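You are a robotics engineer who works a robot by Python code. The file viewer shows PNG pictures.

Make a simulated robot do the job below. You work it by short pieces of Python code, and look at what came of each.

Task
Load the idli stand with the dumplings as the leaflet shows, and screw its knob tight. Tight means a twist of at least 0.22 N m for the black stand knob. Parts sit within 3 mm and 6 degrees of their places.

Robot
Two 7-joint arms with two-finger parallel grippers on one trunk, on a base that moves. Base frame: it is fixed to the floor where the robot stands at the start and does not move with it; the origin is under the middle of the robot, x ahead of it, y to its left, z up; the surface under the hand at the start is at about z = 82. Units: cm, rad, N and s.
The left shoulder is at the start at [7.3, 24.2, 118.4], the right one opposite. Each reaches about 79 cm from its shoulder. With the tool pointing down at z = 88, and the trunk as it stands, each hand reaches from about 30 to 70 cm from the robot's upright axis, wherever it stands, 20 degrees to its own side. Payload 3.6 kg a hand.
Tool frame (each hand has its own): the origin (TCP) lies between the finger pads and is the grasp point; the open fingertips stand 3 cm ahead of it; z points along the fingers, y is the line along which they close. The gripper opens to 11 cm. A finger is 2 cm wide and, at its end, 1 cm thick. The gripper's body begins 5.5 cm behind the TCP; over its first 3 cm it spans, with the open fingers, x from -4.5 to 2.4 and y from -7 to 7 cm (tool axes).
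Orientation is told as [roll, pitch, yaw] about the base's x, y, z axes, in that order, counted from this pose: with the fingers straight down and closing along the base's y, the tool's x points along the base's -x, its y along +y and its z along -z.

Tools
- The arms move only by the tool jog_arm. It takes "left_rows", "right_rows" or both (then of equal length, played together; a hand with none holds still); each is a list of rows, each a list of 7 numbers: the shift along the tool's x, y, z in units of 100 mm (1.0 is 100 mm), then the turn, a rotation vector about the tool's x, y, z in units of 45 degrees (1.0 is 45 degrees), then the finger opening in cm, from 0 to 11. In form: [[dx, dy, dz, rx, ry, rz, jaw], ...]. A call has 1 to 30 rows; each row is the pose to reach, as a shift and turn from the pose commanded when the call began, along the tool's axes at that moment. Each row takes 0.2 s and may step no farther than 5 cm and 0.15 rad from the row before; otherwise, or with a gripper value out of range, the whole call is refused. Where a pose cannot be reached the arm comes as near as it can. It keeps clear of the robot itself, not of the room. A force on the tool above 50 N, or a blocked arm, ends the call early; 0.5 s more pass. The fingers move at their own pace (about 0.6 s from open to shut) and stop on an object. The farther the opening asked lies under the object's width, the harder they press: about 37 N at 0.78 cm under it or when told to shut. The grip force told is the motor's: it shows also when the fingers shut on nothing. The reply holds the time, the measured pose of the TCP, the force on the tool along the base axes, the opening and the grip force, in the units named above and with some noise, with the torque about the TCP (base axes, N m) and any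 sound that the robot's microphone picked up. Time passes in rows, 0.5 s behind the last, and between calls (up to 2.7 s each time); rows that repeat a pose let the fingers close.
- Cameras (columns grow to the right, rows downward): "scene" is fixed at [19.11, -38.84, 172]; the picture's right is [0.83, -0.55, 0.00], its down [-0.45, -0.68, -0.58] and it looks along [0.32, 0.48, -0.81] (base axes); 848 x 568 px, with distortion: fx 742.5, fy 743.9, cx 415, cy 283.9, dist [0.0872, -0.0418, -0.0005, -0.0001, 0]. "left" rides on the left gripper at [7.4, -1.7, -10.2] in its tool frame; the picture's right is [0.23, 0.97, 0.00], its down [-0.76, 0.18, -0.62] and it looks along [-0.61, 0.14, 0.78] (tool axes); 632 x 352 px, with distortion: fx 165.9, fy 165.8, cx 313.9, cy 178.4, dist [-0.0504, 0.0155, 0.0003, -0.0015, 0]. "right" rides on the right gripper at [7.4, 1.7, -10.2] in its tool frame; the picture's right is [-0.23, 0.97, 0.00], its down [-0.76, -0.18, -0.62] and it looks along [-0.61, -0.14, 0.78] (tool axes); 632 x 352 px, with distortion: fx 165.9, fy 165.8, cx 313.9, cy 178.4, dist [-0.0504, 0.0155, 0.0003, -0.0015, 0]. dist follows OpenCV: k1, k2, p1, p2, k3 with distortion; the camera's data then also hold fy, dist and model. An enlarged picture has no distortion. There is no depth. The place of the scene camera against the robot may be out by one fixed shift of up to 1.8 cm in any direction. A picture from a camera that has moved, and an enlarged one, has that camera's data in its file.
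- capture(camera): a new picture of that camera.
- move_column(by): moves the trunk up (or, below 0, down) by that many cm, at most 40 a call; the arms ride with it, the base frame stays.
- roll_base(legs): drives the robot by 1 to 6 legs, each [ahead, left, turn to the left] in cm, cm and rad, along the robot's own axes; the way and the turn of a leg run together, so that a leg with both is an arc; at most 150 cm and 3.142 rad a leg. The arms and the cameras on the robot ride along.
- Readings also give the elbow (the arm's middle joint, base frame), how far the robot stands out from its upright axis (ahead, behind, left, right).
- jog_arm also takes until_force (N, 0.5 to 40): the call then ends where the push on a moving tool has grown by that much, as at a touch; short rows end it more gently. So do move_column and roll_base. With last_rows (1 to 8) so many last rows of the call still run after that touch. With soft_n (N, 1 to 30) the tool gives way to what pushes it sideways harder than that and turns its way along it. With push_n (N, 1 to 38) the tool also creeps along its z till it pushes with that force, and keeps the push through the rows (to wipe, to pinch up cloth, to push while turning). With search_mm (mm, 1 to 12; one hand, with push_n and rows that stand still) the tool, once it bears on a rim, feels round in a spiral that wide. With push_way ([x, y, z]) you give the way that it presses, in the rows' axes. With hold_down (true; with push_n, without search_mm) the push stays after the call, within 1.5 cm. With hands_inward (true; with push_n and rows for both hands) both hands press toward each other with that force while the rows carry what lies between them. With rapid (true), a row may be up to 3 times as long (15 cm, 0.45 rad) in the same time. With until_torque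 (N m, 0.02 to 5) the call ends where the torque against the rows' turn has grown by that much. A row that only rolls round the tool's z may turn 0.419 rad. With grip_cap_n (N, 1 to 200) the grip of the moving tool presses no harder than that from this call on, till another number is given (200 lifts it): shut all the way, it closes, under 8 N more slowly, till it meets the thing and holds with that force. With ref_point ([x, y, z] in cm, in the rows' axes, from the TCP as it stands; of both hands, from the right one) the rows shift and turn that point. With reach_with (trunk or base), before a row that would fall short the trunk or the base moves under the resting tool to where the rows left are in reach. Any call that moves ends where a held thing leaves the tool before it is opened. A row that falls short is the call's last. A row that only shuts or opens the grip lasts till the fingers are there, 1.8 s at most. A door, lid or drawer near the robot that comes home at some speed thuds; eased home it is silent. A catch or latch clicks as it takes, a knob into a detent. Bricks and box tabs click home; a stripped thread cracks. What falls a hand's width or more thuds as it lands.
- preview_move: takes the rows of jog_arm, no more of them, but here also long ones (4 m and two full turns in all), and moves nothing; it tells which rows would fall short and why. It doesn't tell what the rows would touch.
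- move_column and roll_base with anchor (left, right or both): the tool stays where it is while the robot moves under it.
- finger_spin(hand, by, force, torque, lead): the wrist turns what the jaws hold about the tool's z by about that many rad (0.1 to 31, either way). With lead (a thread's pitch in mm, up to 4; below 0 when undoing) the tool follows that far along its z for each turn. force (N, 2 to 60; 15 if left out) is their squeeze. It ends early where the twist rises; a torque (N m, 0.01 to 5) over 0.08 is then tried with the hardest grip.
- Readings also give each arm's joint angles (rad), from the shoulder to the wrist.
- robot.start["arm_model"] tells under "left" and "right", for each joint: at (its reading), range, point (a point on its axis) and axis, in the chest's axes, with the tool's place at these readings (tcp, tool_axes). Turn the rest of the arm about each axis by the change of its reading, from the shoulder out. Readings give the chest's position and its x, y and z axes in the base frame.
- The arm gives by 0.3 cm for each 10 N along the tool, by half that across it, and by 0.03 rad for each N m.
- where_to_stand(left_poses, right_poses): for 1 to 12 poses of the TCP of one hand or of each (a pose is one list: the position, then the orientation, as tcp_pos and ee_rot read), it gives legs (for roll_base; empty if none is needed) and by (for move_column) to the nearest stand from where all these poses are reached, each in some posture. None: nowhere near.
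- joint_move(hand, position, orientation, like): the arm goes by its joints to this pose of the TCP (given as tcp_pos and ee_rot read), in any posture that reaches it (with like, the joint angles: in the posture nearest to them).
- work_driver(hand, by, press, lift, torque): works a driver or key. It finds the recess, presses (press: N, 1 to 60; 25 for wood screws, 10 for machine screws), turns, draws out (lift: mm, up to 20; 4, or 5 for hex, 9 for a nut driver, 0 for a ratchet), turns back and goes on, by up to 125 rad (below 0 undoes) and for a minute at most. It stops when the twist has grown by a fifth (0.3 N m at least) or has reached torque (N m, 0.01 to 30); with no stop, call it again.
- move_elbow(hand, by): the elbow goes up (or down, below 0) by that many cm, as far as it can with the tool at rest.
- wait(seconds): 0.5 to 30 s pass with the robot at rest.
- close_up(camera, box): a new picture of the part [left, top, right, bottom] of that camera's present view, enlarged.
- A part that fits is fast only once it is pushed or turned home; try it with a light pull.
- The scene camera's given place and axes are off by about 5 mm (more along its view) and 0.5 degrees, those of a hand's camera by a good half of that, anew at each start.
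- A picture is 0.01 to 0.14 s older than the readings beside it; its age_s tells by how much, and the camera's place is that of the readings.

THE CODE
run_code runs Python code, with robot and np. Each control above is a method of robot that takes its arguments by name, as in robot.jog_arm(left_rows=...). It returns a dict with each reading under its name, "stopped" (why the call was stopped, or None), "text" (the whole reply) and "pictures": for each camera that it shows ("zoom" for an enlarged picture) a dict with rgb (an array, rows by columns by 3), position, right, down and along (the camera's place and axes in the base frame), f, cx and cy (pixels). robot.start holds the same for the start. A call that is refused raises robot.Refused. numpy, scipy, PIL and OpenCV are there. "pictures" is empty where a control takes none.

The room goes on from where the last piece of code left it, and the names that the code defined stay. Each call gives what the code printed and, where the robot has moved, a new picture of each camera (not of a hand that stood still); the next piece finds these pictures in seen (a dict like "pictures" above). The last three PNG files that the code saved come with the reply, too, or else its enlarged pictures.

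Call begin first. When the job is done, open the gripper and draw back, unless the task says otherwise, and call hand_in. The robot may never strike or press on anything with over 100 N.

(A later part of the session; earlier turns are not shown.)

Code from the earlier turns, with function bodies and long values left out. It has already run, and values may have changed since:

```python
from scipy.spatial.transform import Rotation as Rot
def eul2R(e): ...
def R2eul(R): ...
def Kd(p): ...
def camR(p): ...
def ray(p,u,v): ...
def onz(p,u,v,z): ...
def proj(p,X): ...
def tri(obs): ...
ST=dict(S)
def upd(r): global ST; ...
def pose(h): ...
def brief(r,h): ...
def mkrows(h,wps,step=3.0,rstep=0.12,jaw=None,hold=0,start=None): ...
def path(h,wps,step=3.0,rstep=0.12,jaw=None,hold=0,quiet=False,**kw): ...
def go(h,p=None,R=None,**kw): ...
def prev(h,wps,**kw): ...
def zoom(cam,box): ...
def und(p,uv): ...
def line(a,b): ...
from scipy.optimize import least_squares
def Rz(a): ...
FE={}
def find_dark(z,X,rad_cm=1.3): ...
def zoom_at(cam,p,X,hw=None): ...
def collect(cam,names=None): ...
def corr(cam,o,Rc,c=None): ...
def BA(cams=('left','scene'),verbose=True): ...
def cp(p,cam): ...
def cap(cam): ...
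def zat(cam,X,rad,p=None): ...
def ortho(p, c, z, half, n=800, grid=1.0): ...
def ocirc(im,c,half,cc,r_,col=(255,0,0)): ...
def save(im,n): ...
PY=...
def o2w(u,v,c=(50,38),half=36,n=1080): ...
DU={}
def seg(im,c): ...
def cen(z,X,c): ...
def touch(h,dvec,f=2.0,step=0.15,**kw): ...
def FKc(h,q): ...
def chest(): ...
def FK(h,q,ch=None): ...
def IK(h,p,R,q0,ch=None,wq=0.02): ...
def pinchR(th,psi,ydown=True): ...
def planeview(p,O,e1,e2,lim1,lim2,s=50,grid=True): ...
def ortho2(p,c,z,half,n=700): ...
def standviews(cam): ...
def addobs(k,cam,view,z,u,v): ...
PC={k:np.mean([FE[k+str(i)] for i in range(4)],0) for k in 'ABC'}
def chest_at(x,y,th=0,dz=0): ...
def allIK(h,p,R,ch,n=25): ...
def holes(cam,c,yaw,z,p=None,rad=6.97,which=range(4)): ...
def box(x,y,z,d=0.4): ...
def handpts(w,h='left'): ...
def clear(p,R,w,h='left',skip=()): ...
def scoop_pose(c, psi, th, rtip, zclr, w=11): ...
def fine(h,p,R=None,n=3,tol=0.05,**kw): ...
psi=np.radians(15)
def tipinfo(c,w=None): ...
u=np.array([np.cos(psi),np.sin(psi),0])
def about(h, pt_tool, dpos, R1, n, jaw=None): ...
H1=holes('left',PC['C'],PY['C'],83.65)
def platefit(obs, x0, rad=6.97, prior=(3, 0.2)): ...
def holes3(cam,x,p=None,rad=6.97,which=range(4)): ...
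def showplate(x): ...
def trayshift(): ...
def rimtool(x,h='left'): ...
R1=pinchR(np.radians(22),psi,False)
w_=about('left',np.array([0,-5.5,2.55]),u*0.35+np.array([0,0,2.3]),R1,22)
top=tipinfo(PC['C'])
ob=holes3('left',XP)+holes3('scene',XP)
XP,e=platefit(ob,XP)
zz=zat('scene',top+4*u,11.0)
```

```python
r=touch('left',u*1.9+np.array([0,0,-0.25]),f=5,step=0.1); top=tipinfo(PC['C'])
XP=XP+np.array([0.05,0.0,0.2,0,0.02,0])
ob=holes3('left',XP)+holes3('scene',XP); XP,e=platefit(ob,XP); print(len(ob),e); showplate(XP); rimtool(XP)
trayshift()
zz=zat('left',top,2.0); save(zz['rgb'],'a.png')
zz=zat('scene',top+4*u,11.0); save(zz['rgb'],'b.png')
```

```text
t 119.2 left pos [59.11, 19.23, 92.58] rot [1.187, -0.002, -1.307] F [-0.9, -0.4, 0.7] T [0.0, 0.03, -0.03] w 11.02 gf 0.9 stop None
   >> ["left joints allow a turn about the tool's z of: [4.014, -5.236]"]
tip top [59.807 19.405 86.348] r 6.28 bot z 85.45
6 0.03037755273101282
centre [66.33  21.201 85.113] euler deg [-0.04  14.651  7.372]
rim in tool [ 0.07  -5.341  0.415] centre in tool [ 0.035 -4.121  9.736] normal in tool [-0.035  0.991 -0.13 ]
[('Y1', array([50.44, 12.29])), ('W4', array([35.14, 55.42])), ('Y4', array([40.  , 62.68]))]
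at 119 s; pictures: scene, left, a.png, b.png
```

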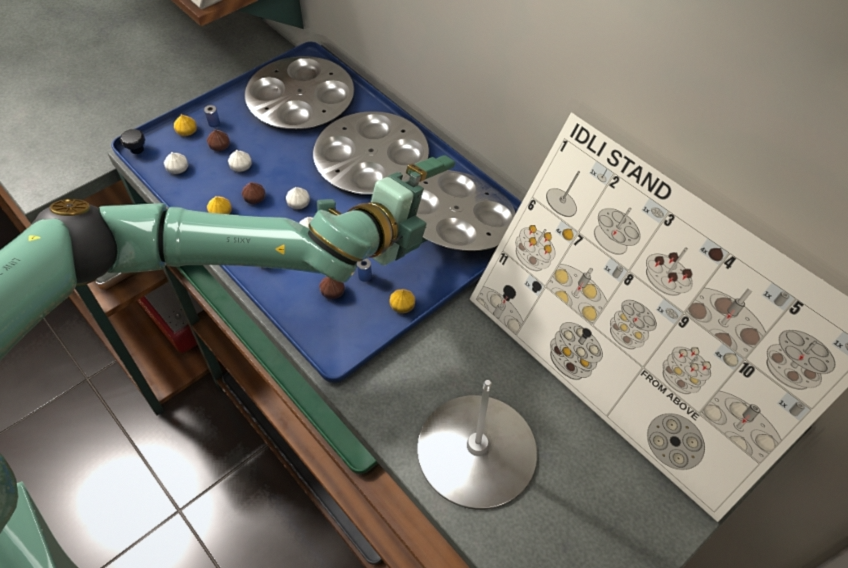

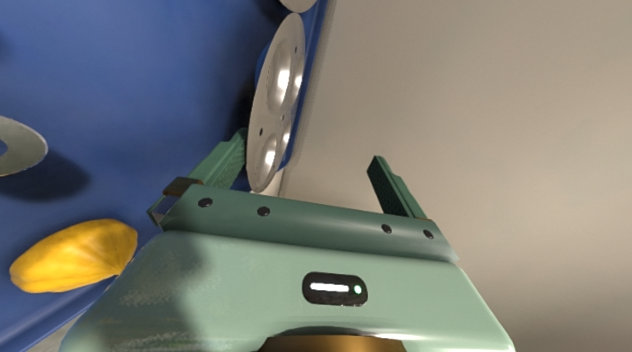

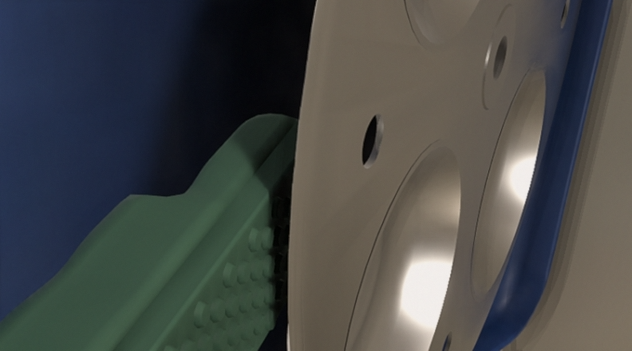

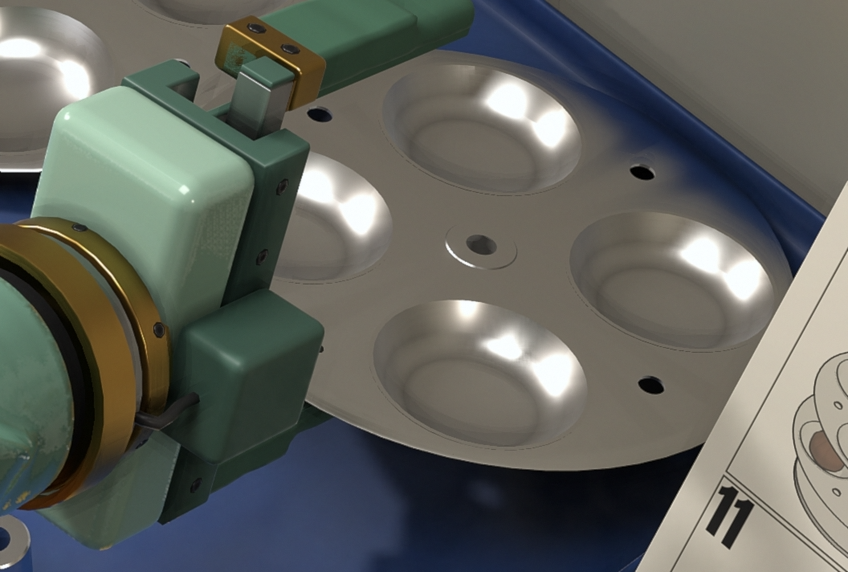

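```python
def close_arc(x,psi,th_end,w_end=0.9,n=20,zr=None):
    p0,Ra=pose('left'); w0=ST['left_grip_width']
    q=rimtool(x); zr=q[2] if zr is None else zr
    ct0=p0+Ra@np.array([0,-w0/2,zr])      # contact point on the lower pad
    uu=np.array([np.cos(psi),np.sin(psi),0]); nrm=Rot.from_rotvec(x[3:]).as_matrix()[:,2]
    a0=np.arctan2(nrm@uu,nrm[2]); th0=np.arcsin(-Ra[2,2])
    F=ct0+18.8*(np.cos(a0)*uu-np.sin(a0)*np.array([0,0,1.]))
    w_=[]
    for i in range(1,n+1):
        s=i/n; a=a0+(th_end-a0)*s; R=pinchR(th0+(th_end-th0)*s,psi,False); w=w0+(w_end-w0)*s
        ct=F-18.8*(np.cos(a)*uu-np.sin(a)*np.array([0,0,1.]))
        w_.append((ct-R@np.array([0,-w/2,zr]),R,float(w)))
    print([clear(a,b,c) for a,b,c in w_[::4]+w_[-1:]]); return w_
w_=close_arc(XP,psi,np.radians(25))
r=path('left',w_,until_force=7)
XP=XP+np.array([0.55,0.15,1.6,0,0.18,0])
ob=holes3('scene',XP); XP,e=platefit(ob,XP,prior=(0.5,0.1)); print(len(ob),e); showplate(XP); rimtool(XP)
trayshift()
p,R=pose('left')
zz=zat('left',p+R[:,2]*2,3.0); save(zz['rgb'],'a.png')
zz=zat('scene',p+6*u,12.0); save(zz['rgb'],'b.png')
```

```text
rim in tool [ 0.07  -5.341  0.415] centre in tool [ 0.035 -4.121  9.736] normal in tool [-0.035  0.991 -0.13 ]
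[({}, 85.58), ({}, 86.22), ({}, 86.85), ({}, 87.48), ({}, 88.09), ({}, 88.19)]
t 123.8 left pos [58.54, 18.93, 90.81] rot [1.135, -0.005, -1.312] F [-1.0, -0.2, -1.2] T [0.02, 0.02, 0.0] w 0.89 gf 0.6 stop None
   >> ["left joints allow a turn about the tool's z of: [4.014, -5.061]"]
3 0.0037152507737626735
centre [66.75  21.123 86.757] euler deg [-3.56  25.375  7.184]
rim in tool [0.044 0.018 0.015] centre in tool [ 0.039 -0.086  9.414] normal in tool [0.    1.    0.011]
[('Y1', array([50.44, 12.28])), ('W4', array([35.14, 55.42])), ('Y4', array([40.  , 62.68]))]
at 124 s; pictures: scene, left, a.png, b.png
```

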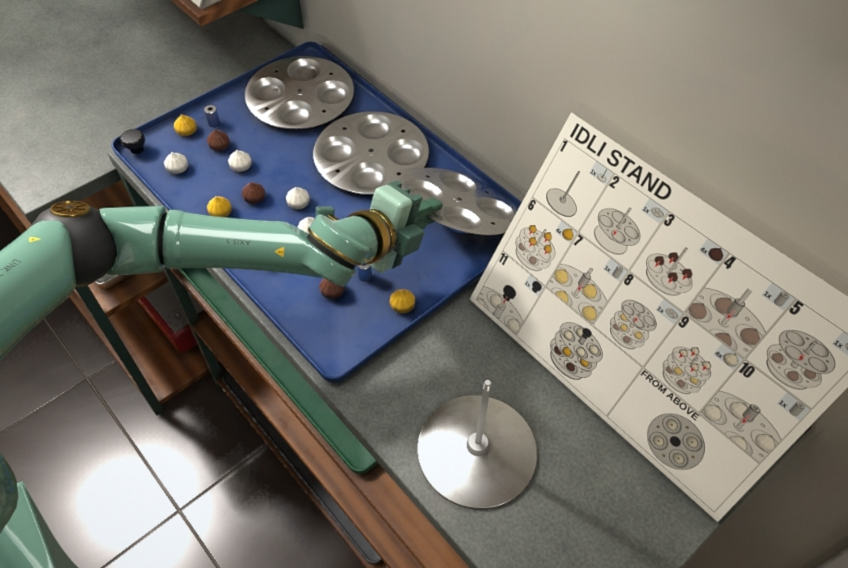

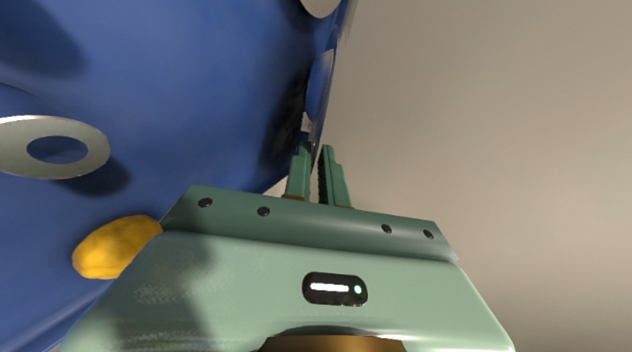

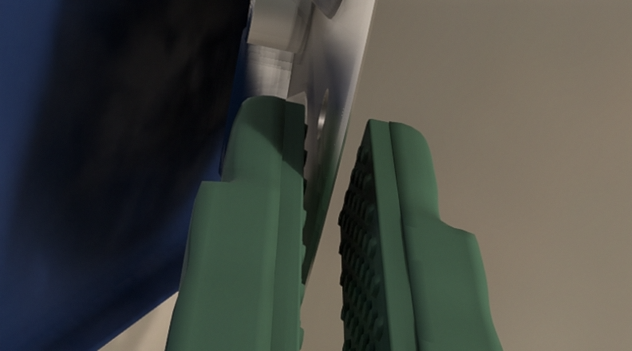

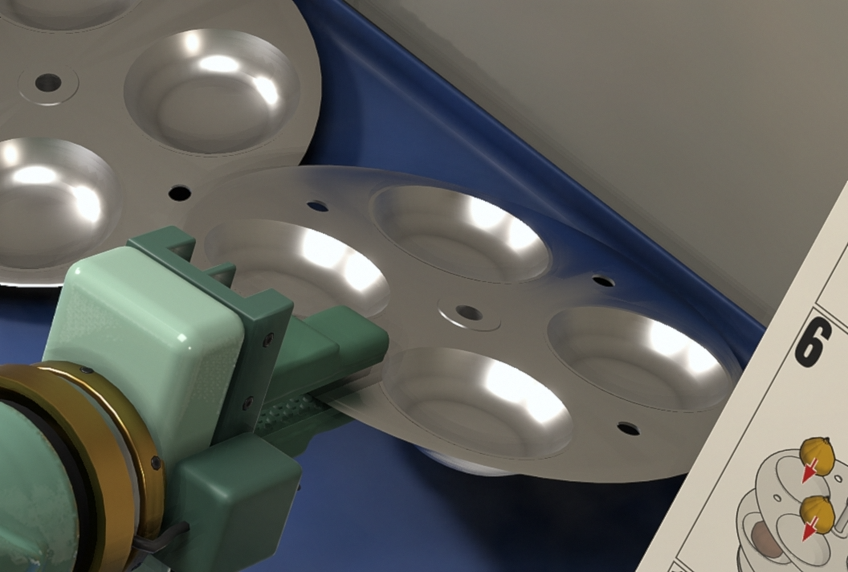

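```python
r=go('left',None,None,jaw=0,hold=3)
p,R=pose('left')
r=go('left',p+np.array([0,0,2.0])-u*0.8,None,step=0.3,until_force=8)
r=upd(robot.wait(seconds=1.0)); brief(r,'left')
p,R=pose('left')
def pred(h,ct,Rt):
    p,R=pose(h); return np.r_[p+R@ct,Rot.from_matrix(R@Rt).as_rotvec()]
def intool(h,x):
    p,R=pose(h); return R.T@(x[:3]-p),R.T@Rot.from_rotvec(x[3:]).as_matrix()
XP[:3]+=np.array([0,0,2.0])-u*0.8
ob=holes3('scene',XP); XP,e=platefit(ob,XP,prior=(0.5,0.1)); print(len(ob),e); showplate(XP); rimtool(XP)
CT,RT=intool('left',XP)
zz=zat('left',p+R[:,2]*6,5.0); save(zz['rgb'],'a.png')
zz=zat('scene',p+6*u,12.0); save(zz['rgb'],'b.png')
```

```text
t 125.0 left pos [58.52, 18.93, 90.79] rot [1.124, -0.003, -1.314] F [-2.3, -0.2, -0.4] T [-0.1, 0.42, 0.03] w 0.29 gf 36.7 stop None
   >> ["left joints allow a turn about the tool's z of: [4.014, -5.061]"]
t 127.0 left pos [57.66, 18.71, 93.03] rot [1.133, -0.003, -1.313] F [0.7, -0.3, -1.1] T [-0.05, 0.08, 0.06] w 0.29 gf 37.1 stop None
   >> ["left joints allow a turn about the tool's z of: [4.014, -5.061]"]
t 128.0 left pos [57.67, 18.72, 93.01] rot [1.133, -0.005, -1.313] F [0.3, -1.0, -2.1] T [-0.03, 0.09, 0.0] w 0.29 gf 37.2 stop None
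2 0.00026020943998672773
centre [66.078 21.057 88.917] euler deg [-4.746 23.445  7.408]
rim in tool [ 0.118 -0.212  0.24 ] centre in tool [ 0.137 -0.007  9.638] normal in tool [ 0.027  0.999 -0.022]
at 128 s; pictures: scene, left, a.png, b.png
```

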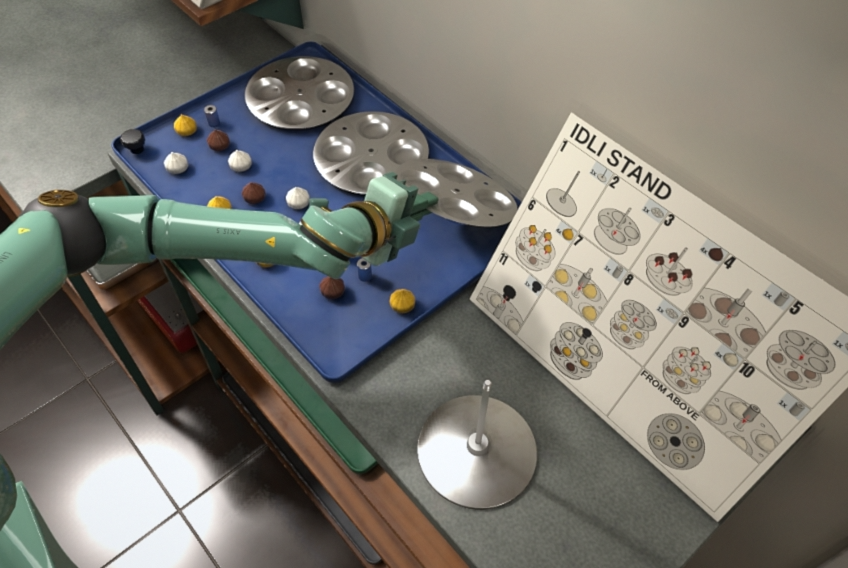

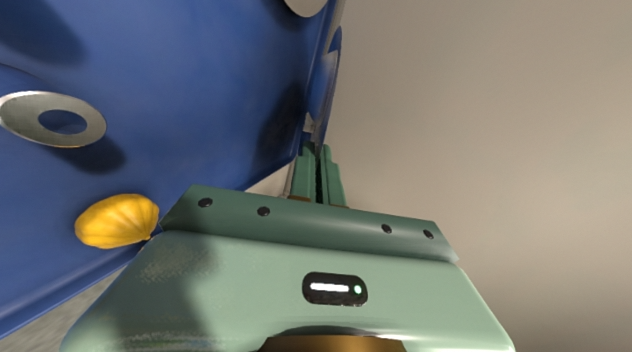

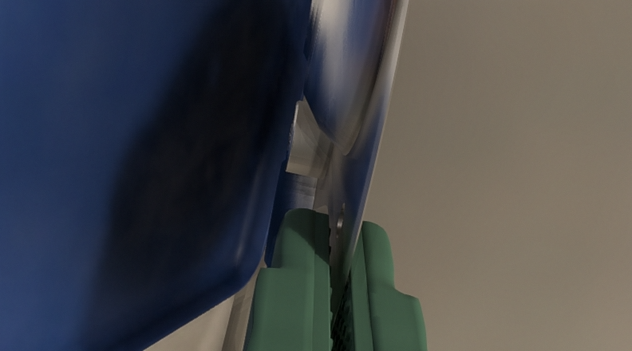

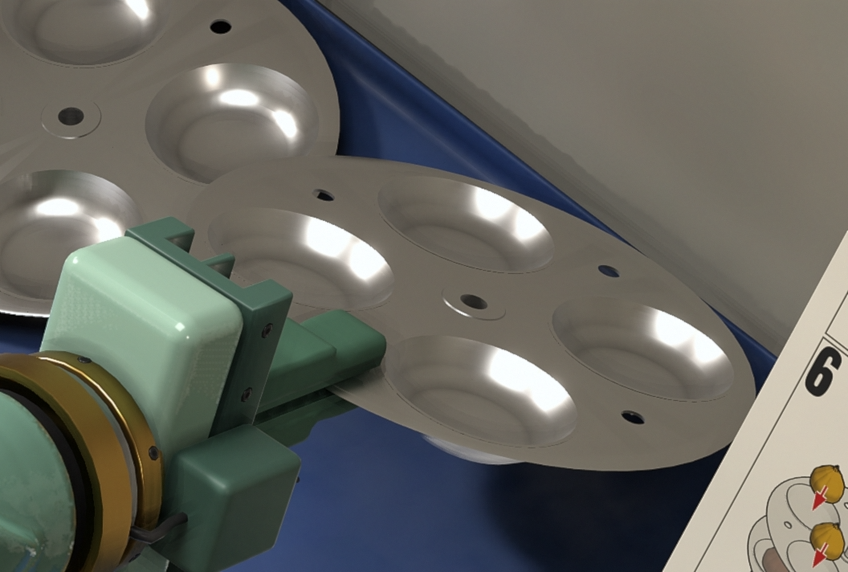

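```python
RL=pinchR(0,psi,False)
prev('left',[([54,18,98],None),([46,15,104],RL)])
r=path('left',[([54,18,98],None),([46,15,104],RL)],step=1.2,rstep=0.05)
r=upd(robot.roll_base(legs=[[-9,-9,0]])); brief(r,'left'); print(r['left_joint angles'],r['robot x, y, heading'],r['left_elbow'])
ROD=np.array([46.26,-11.03,99.68])
tgt=ROD-RL@np.array([0.05,0,9.5]); print(tgt)
prev('left',[([tgt[0],tgt[1],104],RL),([tgt[0],tgt[1],85.6],RL),([tgt[0]-5,tgt[1]-1.3,85.6],RL)])
```

```text
every row is in reach
t 131.5 left pos [45.8, 14.98, 103.82] rot [1.575, 0.004, -1.314] F [-0.8, -0.4, -1.1] T [-0.04, 0.1, 0.01] w 0.29 gf 36.8 stop None
   >> ["left joints allow a turn about the tool's z of: [4.189, -4.363]"]
t 133.2 left pos [36.69, 5.71, 103.89] rot [1.575, 0.004, -1.314] F [-0.3, 0.4, -1.7] T [-0.04, 0.09, 0.01] w 0.29 gf 37.1 stop None
[0.841, 1.11, -1.065, 2.19, -0.054, -1.487, 0.473] [-18.71, -26.99, 0.001] [0.38, 23.73, 106.23]
[ 37.097 -13.537  99.68 ]
every row is in reach
at 133 s; pictures: scene, right, left
```

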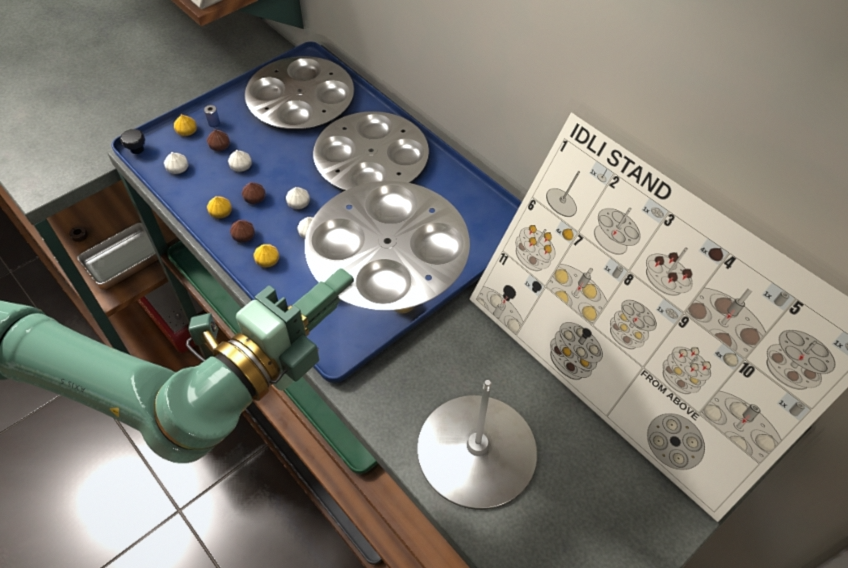

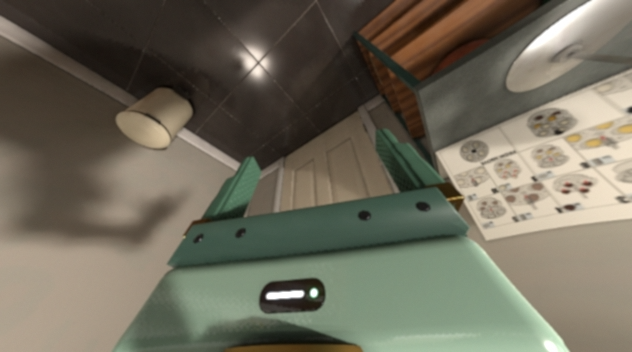

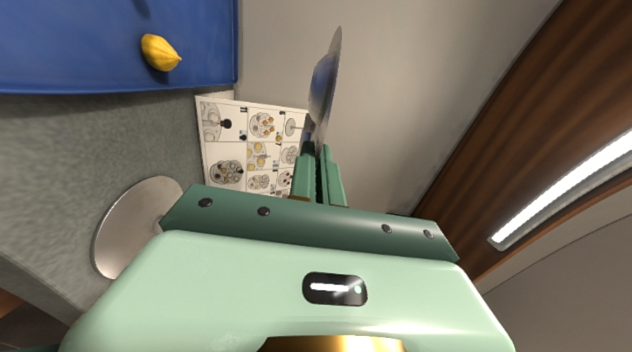

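```python
L=cp(seen['left'],'left'); nW=np.array([np.cos(0.122),np.sin(0.122),0])
for uv in [(420,205),(480,110),(556,8)]:
    o,w=ray(L,*uv); X=o+w*(79.5-o@nW)/(w@nW); print(X)
zc=X[2]
for uv in [(480,280),(560,215),(628,178)]:
    X=onz(L,*uv,zc); print(X,X@nW)
def viewpose(h,target,az,dist,el=0.0,off=0.32):
    # camera at dist from target, looking along azimuth az and el below the horizon; camera under the hand
    d_=np.array([np.cos(az)*np.cos(el),np.sin(az)*np.cos(el),-np.sin(el)]); R=eul2R([0,-(np.pi/2-el-(0.66-off)),az])
    return np.array(target)-dist*d_-R@np.array([7.4,1.7 if h=='right' else -1.7,-10.2]),R
pv,Rv=viewpose('right',ROD+[0,0,0.3],np.radians(75),28); print(pv,R2eul(Rv))
prev('right',[(pv+[-8,-12,5],Rv),(pv,Rv)])
print(ST['right_joint angles'],pose('right')[0])
for m,q,el in allIK('right',pv,Rv,None,20)[:10]: print('  ',round(m,2),q.round(2),el.round(0))
```

```text
[ 82.307 -18.041 159.66 ]
[ 77.445  21.617 157.957]
[ 74.659  44.338 158.041]
[ 50.608 -22.23  158.041] 47.52639308380554
[ 48.961   1.476 158.041] 48.77634196789565
[ 47.526  10.704 158.041] 48.475483665077704
[ 43.783 -26.844 103.555] [-0.    -1.231  1.309]
right hand would fall short: row 2, 3 (row 2: joint 7 at its end (1 is at the shoulder); short by 8.7 cm and 0.628 rad; another posture of the arm reaches the last pose; with reach_with the robot looks for a place from which the rows are in reach)
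[2.332, 1.201, -1.698, 2.239, -2.065, 2.154, -2.559] [ 19.82 -57.58 114.14]
   0.85 [ 1.42  0.45 -1.32  1.29 -1.14  0.73  1.96] [ 17. -63. 110.]
   0.81 [ 1.3   0.41 -1.11  1.29 -1.4   0.85  2.02] [ 16. -62. 107.]
   0.76 [ 1.21  0.36 -0.94  1.29  2.05 -0.97 -0.6 ] [ 16. -60. 105.]
   0.56 [ 1.02  0.16 -0.5   1.29  1.79 -1.33 -0.47] [ 14. -55. 100.]
   0.52 [ 1.83  0.41 -2.05  1.29  0.08  0.54  1.26] [ 18. -62. 120.]
   0.42 [ 0.97  0.02 -0.29  1.29  1.68 -1.52 -0.44] [ 14. -52.  99.]
   0.35 [ 1.92  0.36 -2.22  1.29  0.39  0.59  1.04] [ 19. -60. 122.]
   0.35 [ 1.49  0.46 -1.44  1.29  2.51 -0.66 -0.9 ] [ 17. -63. 112.]
   0.35 [ 0.95 -0.05 -0.18  1.29  1.62 -1.62 -0.43] [ 13. -50.  98.]
   0.35 [ 1.91  0.37 -2.18  1.29 -2.51 -0.58 -1.77] [ 19. -61. 122.]
at 133 s; pictures: scene
```

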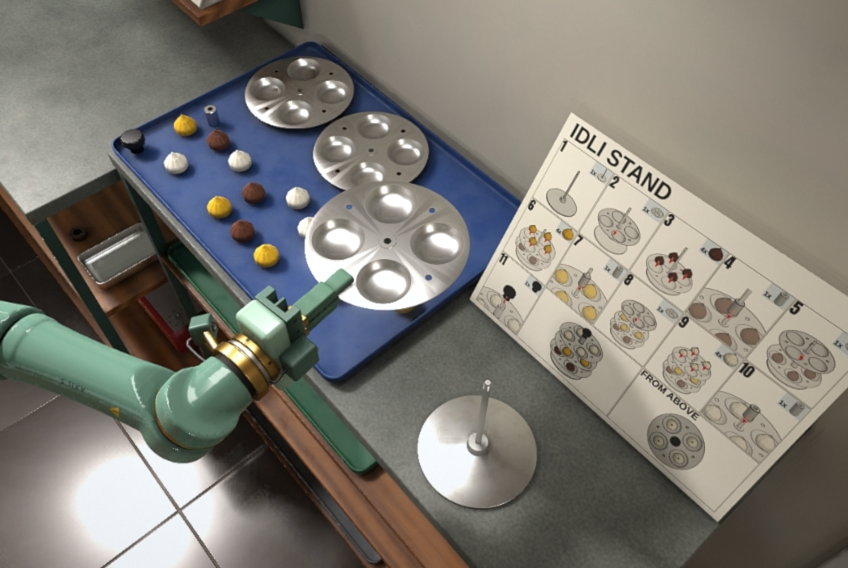

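```python
def jplan(h,p,R,like,show=True):
    q1,e,m=IK(h,np.array(p,float),R,np.array(like,float)); q0=np.array(ST[h+'_joint angles'])
    if show:
        print(q1,round(e,3),round(m,2))
        for s in np.linspace(0,1,7):
            a,b,pts=FK(h,q0+(q1-q0)*s); print('  tcp',a.round(0),'elb',pts[3].round(0),'wr',pts[5].round(0))
    return q1
def jmove(h,p,R,like):
    r=upd(robot.joint_move(hand=h,position=[float(x) for x in p],orientation=[float(x) for x in R2eul(R)],like=[float(x) for x in like])); brief(r,h); print(r[h+'_joint angles'],r[h+'_elbow']); return r
ps=pv+np.array([-10,-12,6]); q1=jplan('right',ps,Rv,[1.42,0.6,-1.32,1.7,-1.14,0.73,1.96])
r=jmove('right',ps,Rv,q1)
prev('right',[(pv,Rv)])
r=go('right',pv,Rv,step=2,hold=2); print(r['right_joint angles'])
RV=cap('right'); zr_=zat('right',ROD,1,RV); zs_=zat('scene',ROD,1)
save(zr_['rgb'],'a.png'); save(zs_['rgb'],'b.png'); print(proj(zr_,ROD),proj(zs_,ROD))
```

```text
[ 1.448  0.974 -1.281  1.859 -1.108  0.731  2.114] 0.0 0.65
  tcp [ 20. -58. 114.] elb [  0. -80. 126.] wr [ 16. -56. 133.]
  tcp [ 22. -54. 112.] elb [  2. -79. 124.] wr [ 19. -56. 131.]
  tcp [ 24. -50. 111.] elb [  4. -79. 123.] wr [ 21. -56. 129.]
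  tcp [ 26. -46. 110.] elb [  6. -78. 121.] wr [ 24. -56. 126.]
  tcp [ 28. -43. 110.] elb [  7. -77. 119.] wr [ 26. -56. 123.]
  tcp [ 31. -40. 110.] elb [  8. -77. 116.] wr [ 28. -56. 120.]
  tcp [ 34. -39. 110.] elb [  8. -76. 113.] wr [ 29. -56. 116.]
t 138.9 right pos [33.74, -38.89, 109.53] rot [-0.002, -1.232, 1.317] F [0.0, -0.2, -0.4] T [-0.01, -0.03, -0.01] w 10.99 gf 0.0 stop None
[1.454, 0.981, -1.293, 1.862, -1.087, 0.728, 2.096] [8.04, -75.98, 113.78]
every row is in reach
t 141.3 right pos [43.65, -26.8, 103.74] rot [-0.003, -1.232, 1.308] F [0.8, 0.0, -0.4] T [0.0, 0.02, 0.03] w 10.99 gf 0.0 stop None
   >> ["right joints allow a turn about the tool's z of: [2.269, -5.061]"]
[1.426, 0.466, -1.339, 1.312, -1.122, 0.705, 1.967]
[[315.131 180.404]] [[428.21 287.7 ]]
at 141 s; pictures: scene, right, a.png, b.png
```

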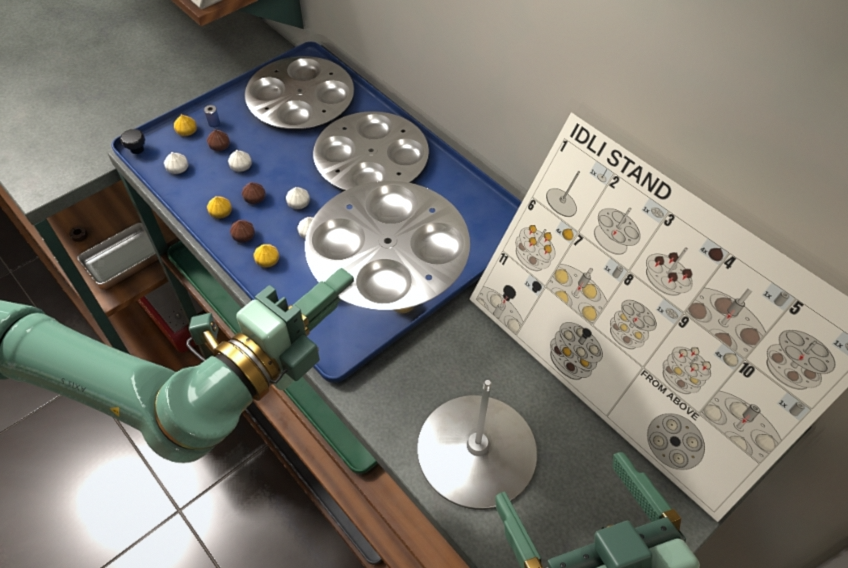

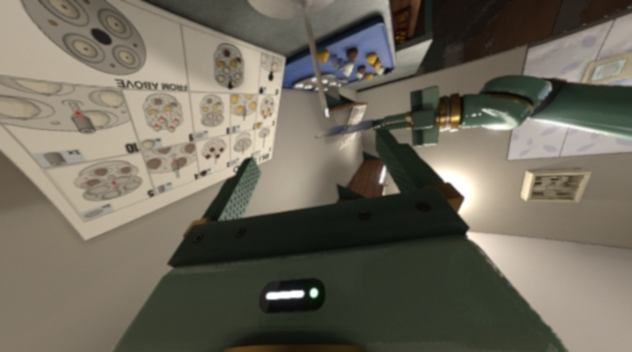

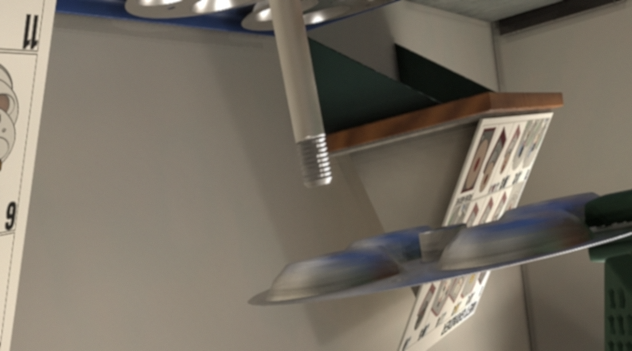

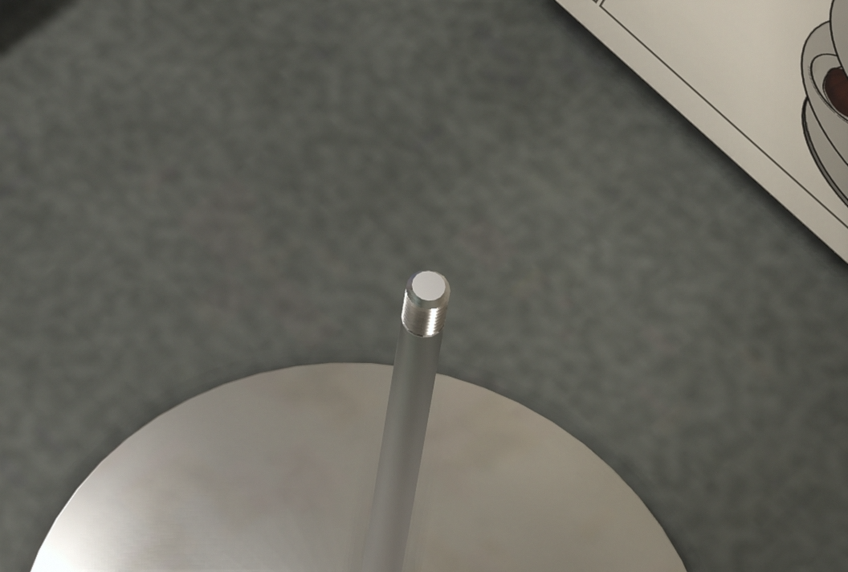

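```python
ROD,e=tri([(zr_,318,185),(zs_,428.7,285.5)]); print(ROD,e)
r=go('left',[tgt[0],tgt[1],103.5],RL,step=1.5)
r=go('left',[tgt[0],tgt[1],101.8],RL,step=0.4,hold=2)
def sideview(cam,X,half=3.0,s=70):
    z=zat(cam,X,1.0); d_=np.array(X)-z['position']; d_[2]=0; d_/=np.linalg.norm(d_); e1=np.array([d_[1],-d_[0],0])
    print(cam,'picture right =',e1)
    return planeview(z,np.array([X[0],X[1],0.]),e1,np.array([0,0,1.]),(-half*1.5,half*1.5),(X[2]-half,X[2]+half),s=s)
XP=pred('left',np.array([0.08,0.05,9.55]),RT)
ob=holes3('scene',XP); 
p,R=pose('left'); XP[2]=p[2]+0.08
XP,e=platefit(ob,XP,prior=(np.array([1,1,0.03]),0.03)); print(len(ob),e); showplate(XP); rimtool(XP)
save(np.hstack([sideview('left',ROD+[0,0,0.5]),sideview('right',ROD+[0,0,0.5])]),'a.png')
save(zat('scene',XP[:3],1)['rgb'],'b.png')
```

```text
[ 46.219 -11.05   99.819] [0.02, 0.02]
t 144.3 left pos [37.19, -13.43, 103.23] rot [1.569, 0.002, -1.313] F [0.7, 0.2, -0.8] T [-0.02, 0.11, -0.01] w 0.29 gf 36.9 stop None
   >> ["left joints allow a turn about the tool's z of: [4.887, -3.316]"]
t 145.5 left pos [37.04, -13.61, 101.99] rot [1.571, -0.002, -1.303] F [0.7, -0.6, -1.2] T [-0.03, 0.14, 0.01] w 0.29 gf 37.0 stop None
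   >> ["left joints allow a turn about the tool's z of: [4.887, -3.491]"]
1 0.00020385767653969143
centre [ 46.443 -10.74  102.07 ] euler deg [-1.409 -1.452  8.617]
rim in tool [ 0.276 -0.129  0.429] centre in tool [0.279 0.079 9.827] normal in tool [ 0.025  0.999 -0.022]
left picture right = [-0.078 -0.997  0.   ]
right picture right = [ 0.964 -0.267  0.   ]
at 146 s; pictures: scene, left, a.png, b.png
```

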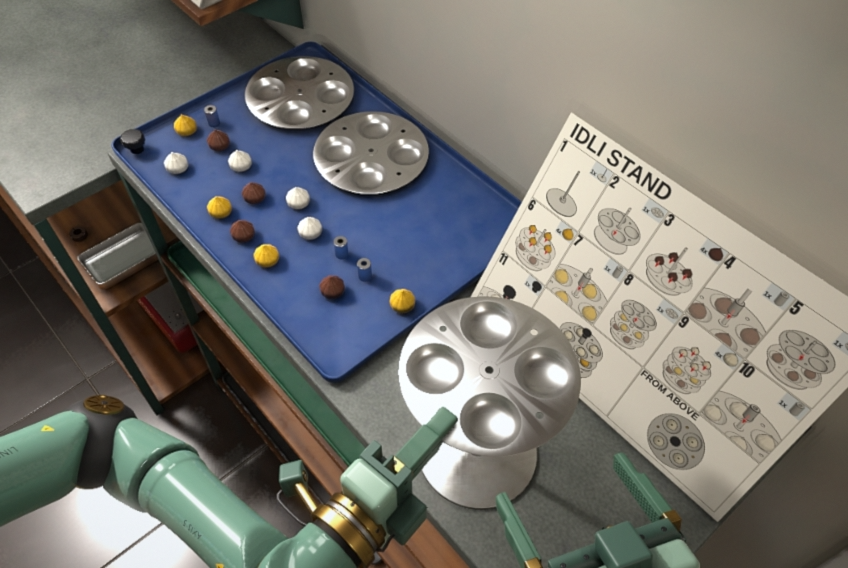

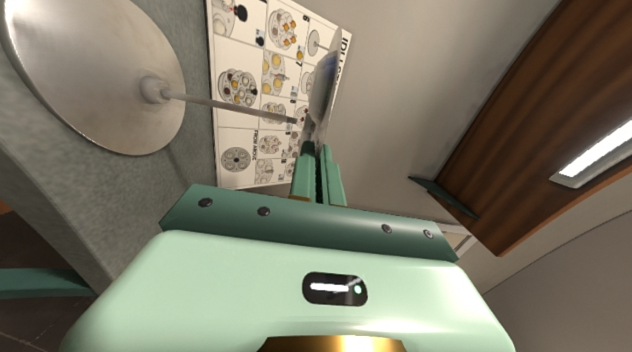

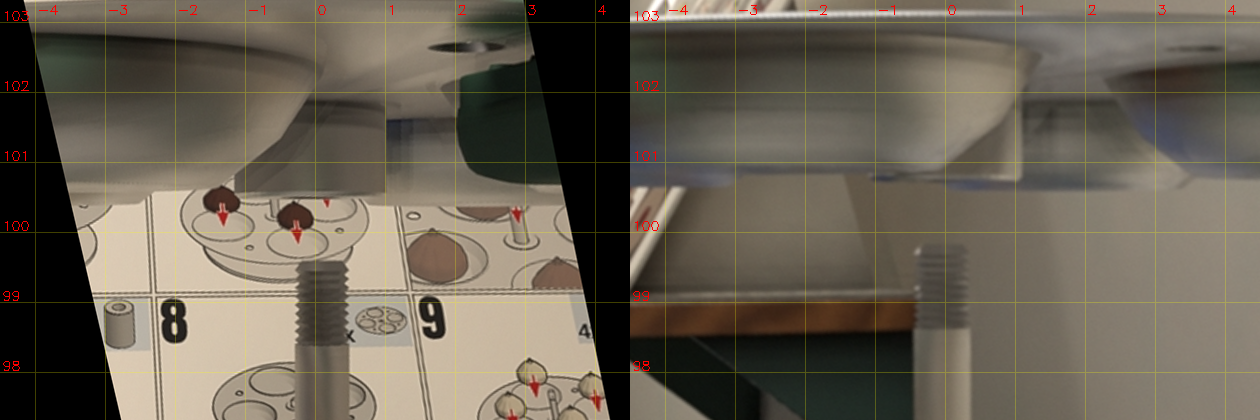

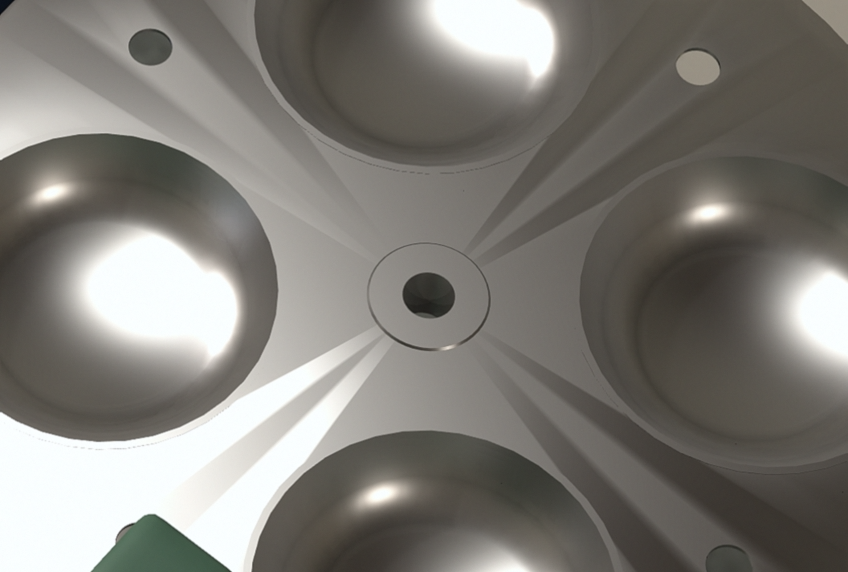

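```python
p,R=pose('left'); TXY=p[:2]+np.array([-0.09,-0.16]); print(TXY)
r=go('left',[*TXY,101.45],RL,step=0.15,hold=1)
fine('left',[*TXY,101.25],RL,n=2,step=0.15)
save(np.hstack([sideview('left',ROD+[0,0,0.3],2,110),sideview('right',ROD+[0,0,0.3],2,110)]),'a.png')
```

```text
[ 36.95 -13.77]
t 146.6 left pos [36.73, -13.78, 101.41] rot [1.571, -0.002, -1.303] F [-0.3, -0.2, -1.2] T [-0.02, 0.12, -0.01] w 0.29 gf 36.6 stop None
   >> ["left joints allow a turn about the tool's z of: [4.887, -3.491]"]
fine err [ 0.01 -0.01  0.15] [ 0.004 -0.    -0.002]
left picture right = [-0.087 -0.996  0.   ]
right picture right = [ 0.964 -0.267  0.   ]
at 148 s; pictures: scene, left, a.png
```

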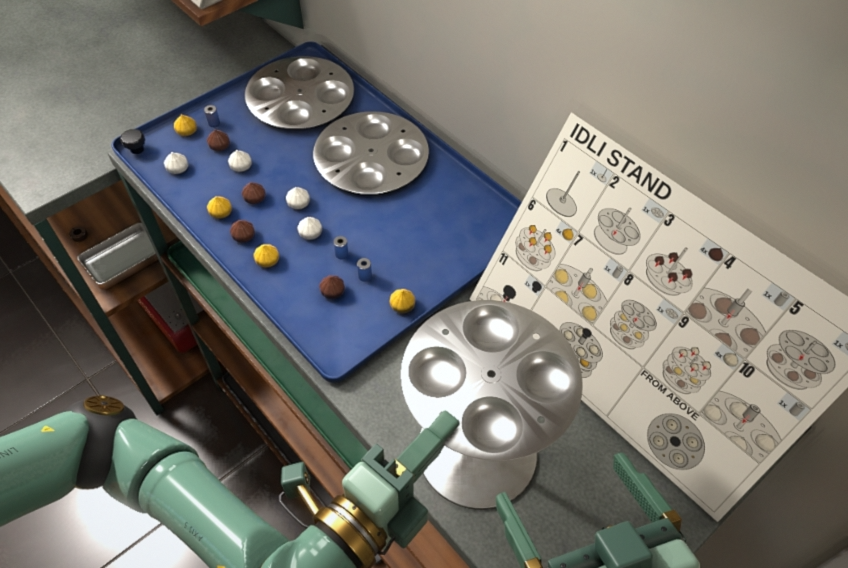

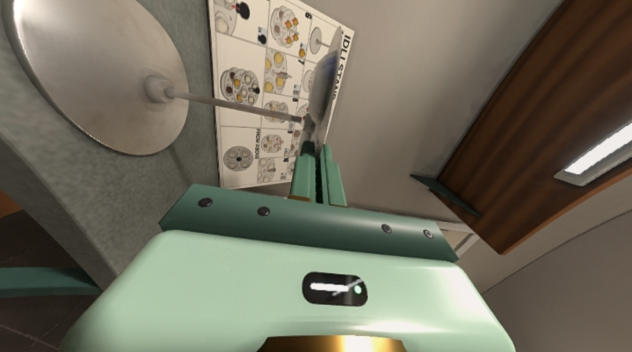

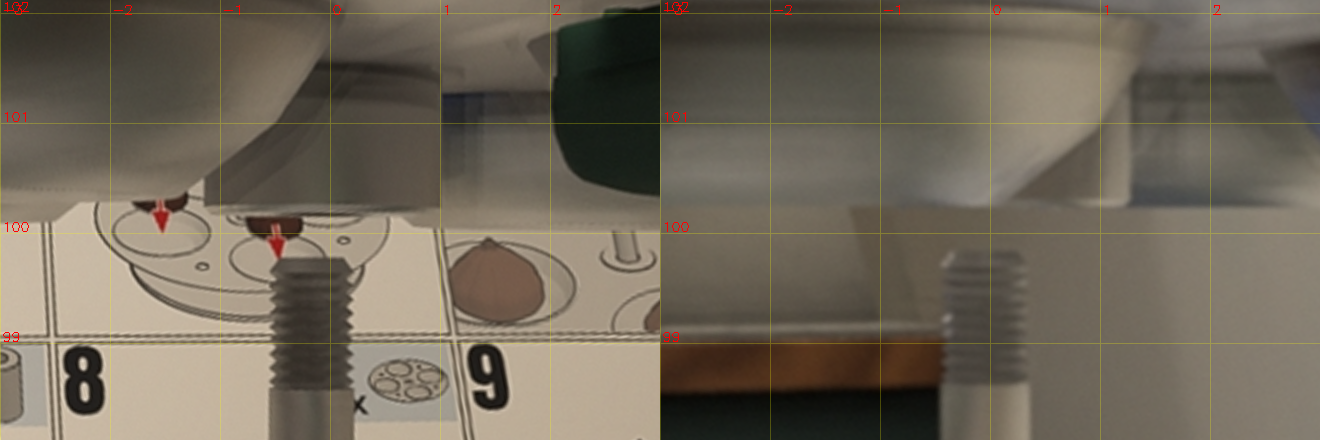

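```python
def rel(h,d,step=0.1,**kw):
    p,R=pose(h); return go(h,p+np.array(d,float),None,step=step,**kw)
r=rel('left',[-0.22,0.12,-0.15],hold=1)
save(np.hstack([sideview('left',ROD+[0,0,0.3],2,110),sideview('right',ROD+[0,0,0.3],2,110)]),'a.png')
```

```text
t 149.1 left pos [36.76, -13.64, 101.21] rot [1.572, 0.004, -1.311] F [-0.1, -0.8, -1.4] T [-0.03, 0.13, -0.03] w 0.29 gf 37.3 stop None
   >> ["left joints allow a turn about the tool's z of: [4.887, -3.491]"]
left picture right = [-0.092 -0.996  0.   ]
right picture right = [ 0.964 -0.267  0.   ]
at 149 s; pictures: scene, a.png
```

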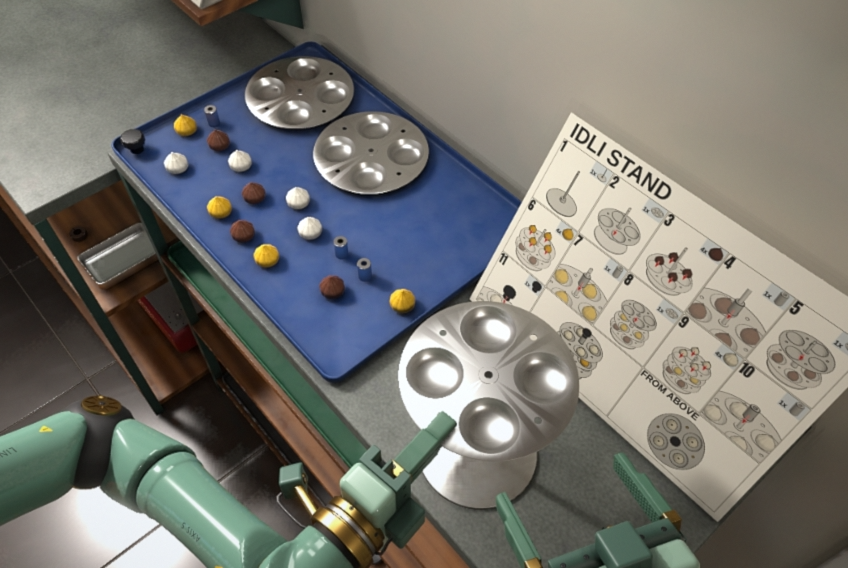

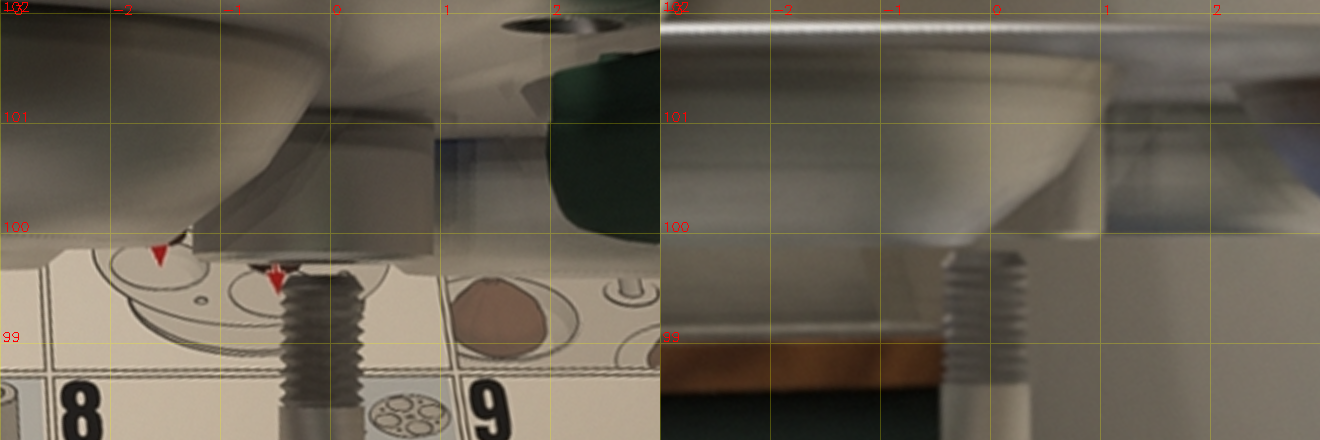

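```python
r=rel('left',[0,-0.05,-0.6],step=0.06,until_force=3.5)
if not r['stopped']: r=rel('left',[0,0,-1.8],step=0.1,until_force=3.5)
save(np.hstack([sideview('left',ROD+[0,0,-1],2,110),sideview('right',ROD+[0,0,-1],2,110)]),'a.png')
save(zat('scene',ROD,1)['rgb'],'b.png')
```

```text
t 151.5 left pos [36.76, -13.5, 100.58] rot [1.566, -0.003, -1.316] F [-0.3, 0.4, -1.4] T [-0.06, 0.12, -0.03] w 0.29 gf 36.7 stop None
   >> ["left joints allow a turn about the tool's z of: [4.887, -3.491]"]
t 154.4 left pos [36.82, -13.65, 99.76] rot [1.573, -0.003, -1.312] F [-0.4, -1.3, -1.3] T [-0.02, 0.13, -0.02] w 0.29 gf 36.7 stop stopped in row 12 (left hand): the force on the tool changed by as much as was asked; the commanded pose now lies on the row's line, as far along as the tool got
   >> ["left joints allow a turn about the tool's z of: [4.887, -3.491]", "stopped in row 12 (left hand): the force on the tool changed by as much as was asked; the commanded pose now lies on the row's line, as far along as the tool got"]
left picture right = [-0.091 -0.996  0.   ]
right picture right = [ 0.964 -0.267  0.   ]
at 154 s; pictures: scene, left, a.png, b.png
```

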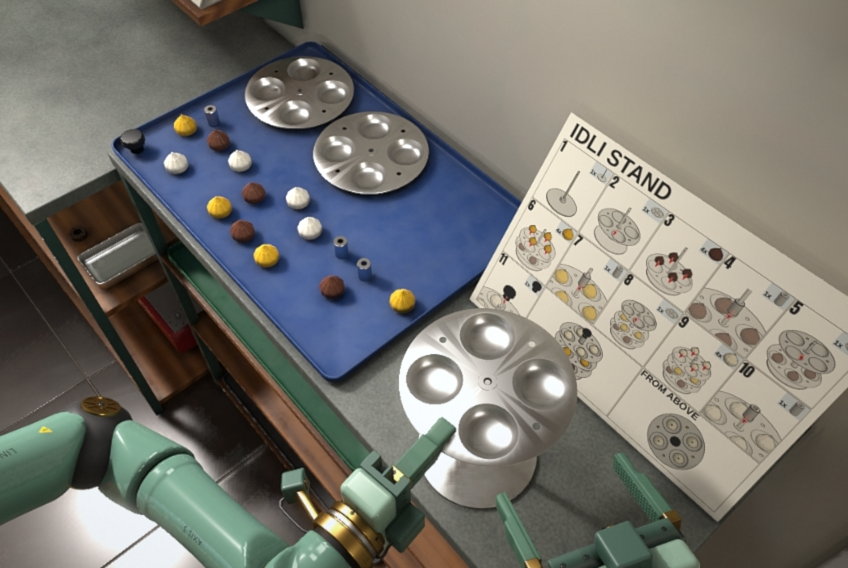

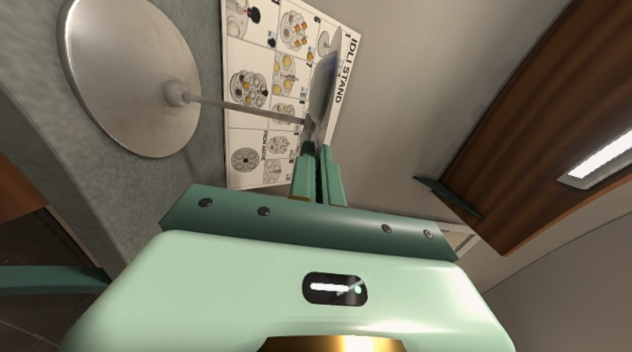

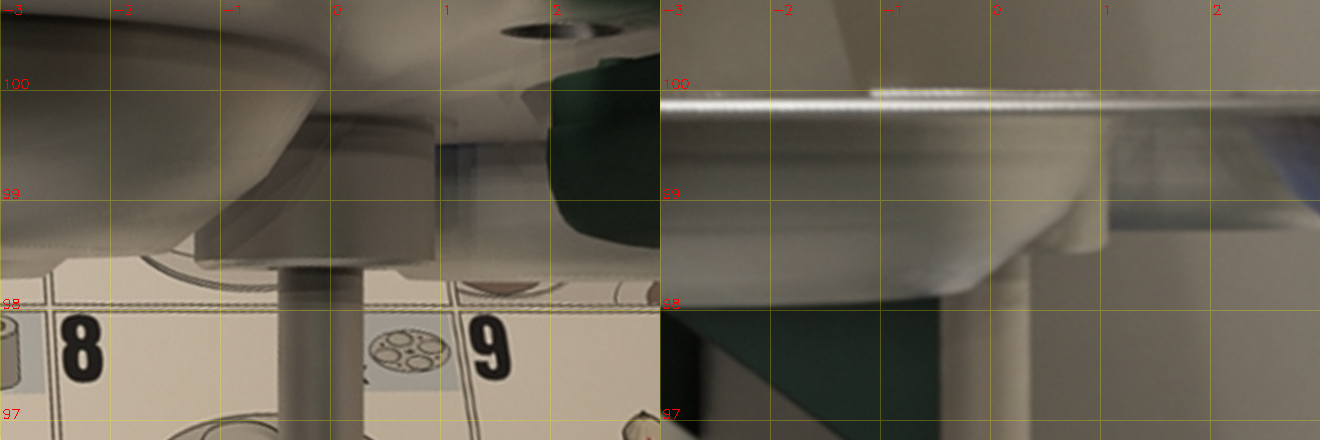

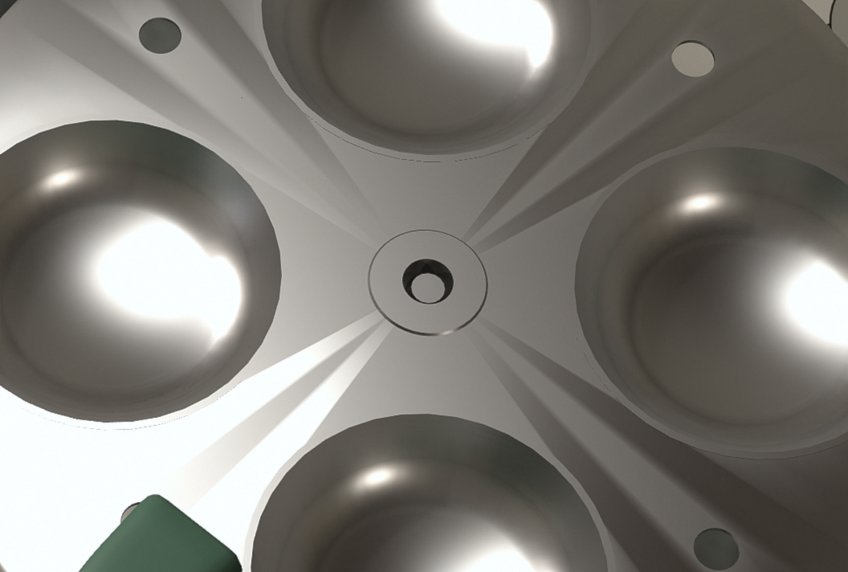

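```python
for i in range(4):
    z=pose('left')[0][2]
    if z<87: break
    r=rel('left',[0,0,max(-4.5,86.6-z)],step=0.25,until_force=5)
    if r['stopped']: break
print(r['left_joint angles'],r['left_elbow'])
```

```text
t 158.3 left pos [36.88, -13.62, 95.39] rot [1.571, -0.001, -1.314] F [-0.5, 0.0, -0.7] T [-0.06, 0.06, -0.01] w 0.29 gf 36.9 stop None
   >> ["left joints allow a turn about the tool's z of: [4.887, -3.316]"]
t 162.3 left pos [36.75, -13.61, 90.76] rot [1.57, -0.003, -1.315] F [0.6, 0.6, -1.1] T [-0.03, 0.13, -0.01] w 0.29 gf 36.8 stop None
   >> ["left joints allow a turn about the tool's z of: [4.887, -3.142]"]
t 166.1 left pos [36.89, -13.72, 86.58] rot [1.57, -0.004, -1.315] F [0.2, 0.0, -2.5] T [-0.03, 0.11, -0.02] w 0.29 gf 36.9 stop None
   >> ["left joints allow a turn about the tool's z of: [4.887, -2.793]"]
[0.742, 0.414, -1.349, 1.623, -0.384, -1.737, 0.703] [6.11, 6.72, 93.91]
at 166 s; pictures: scene, left
```

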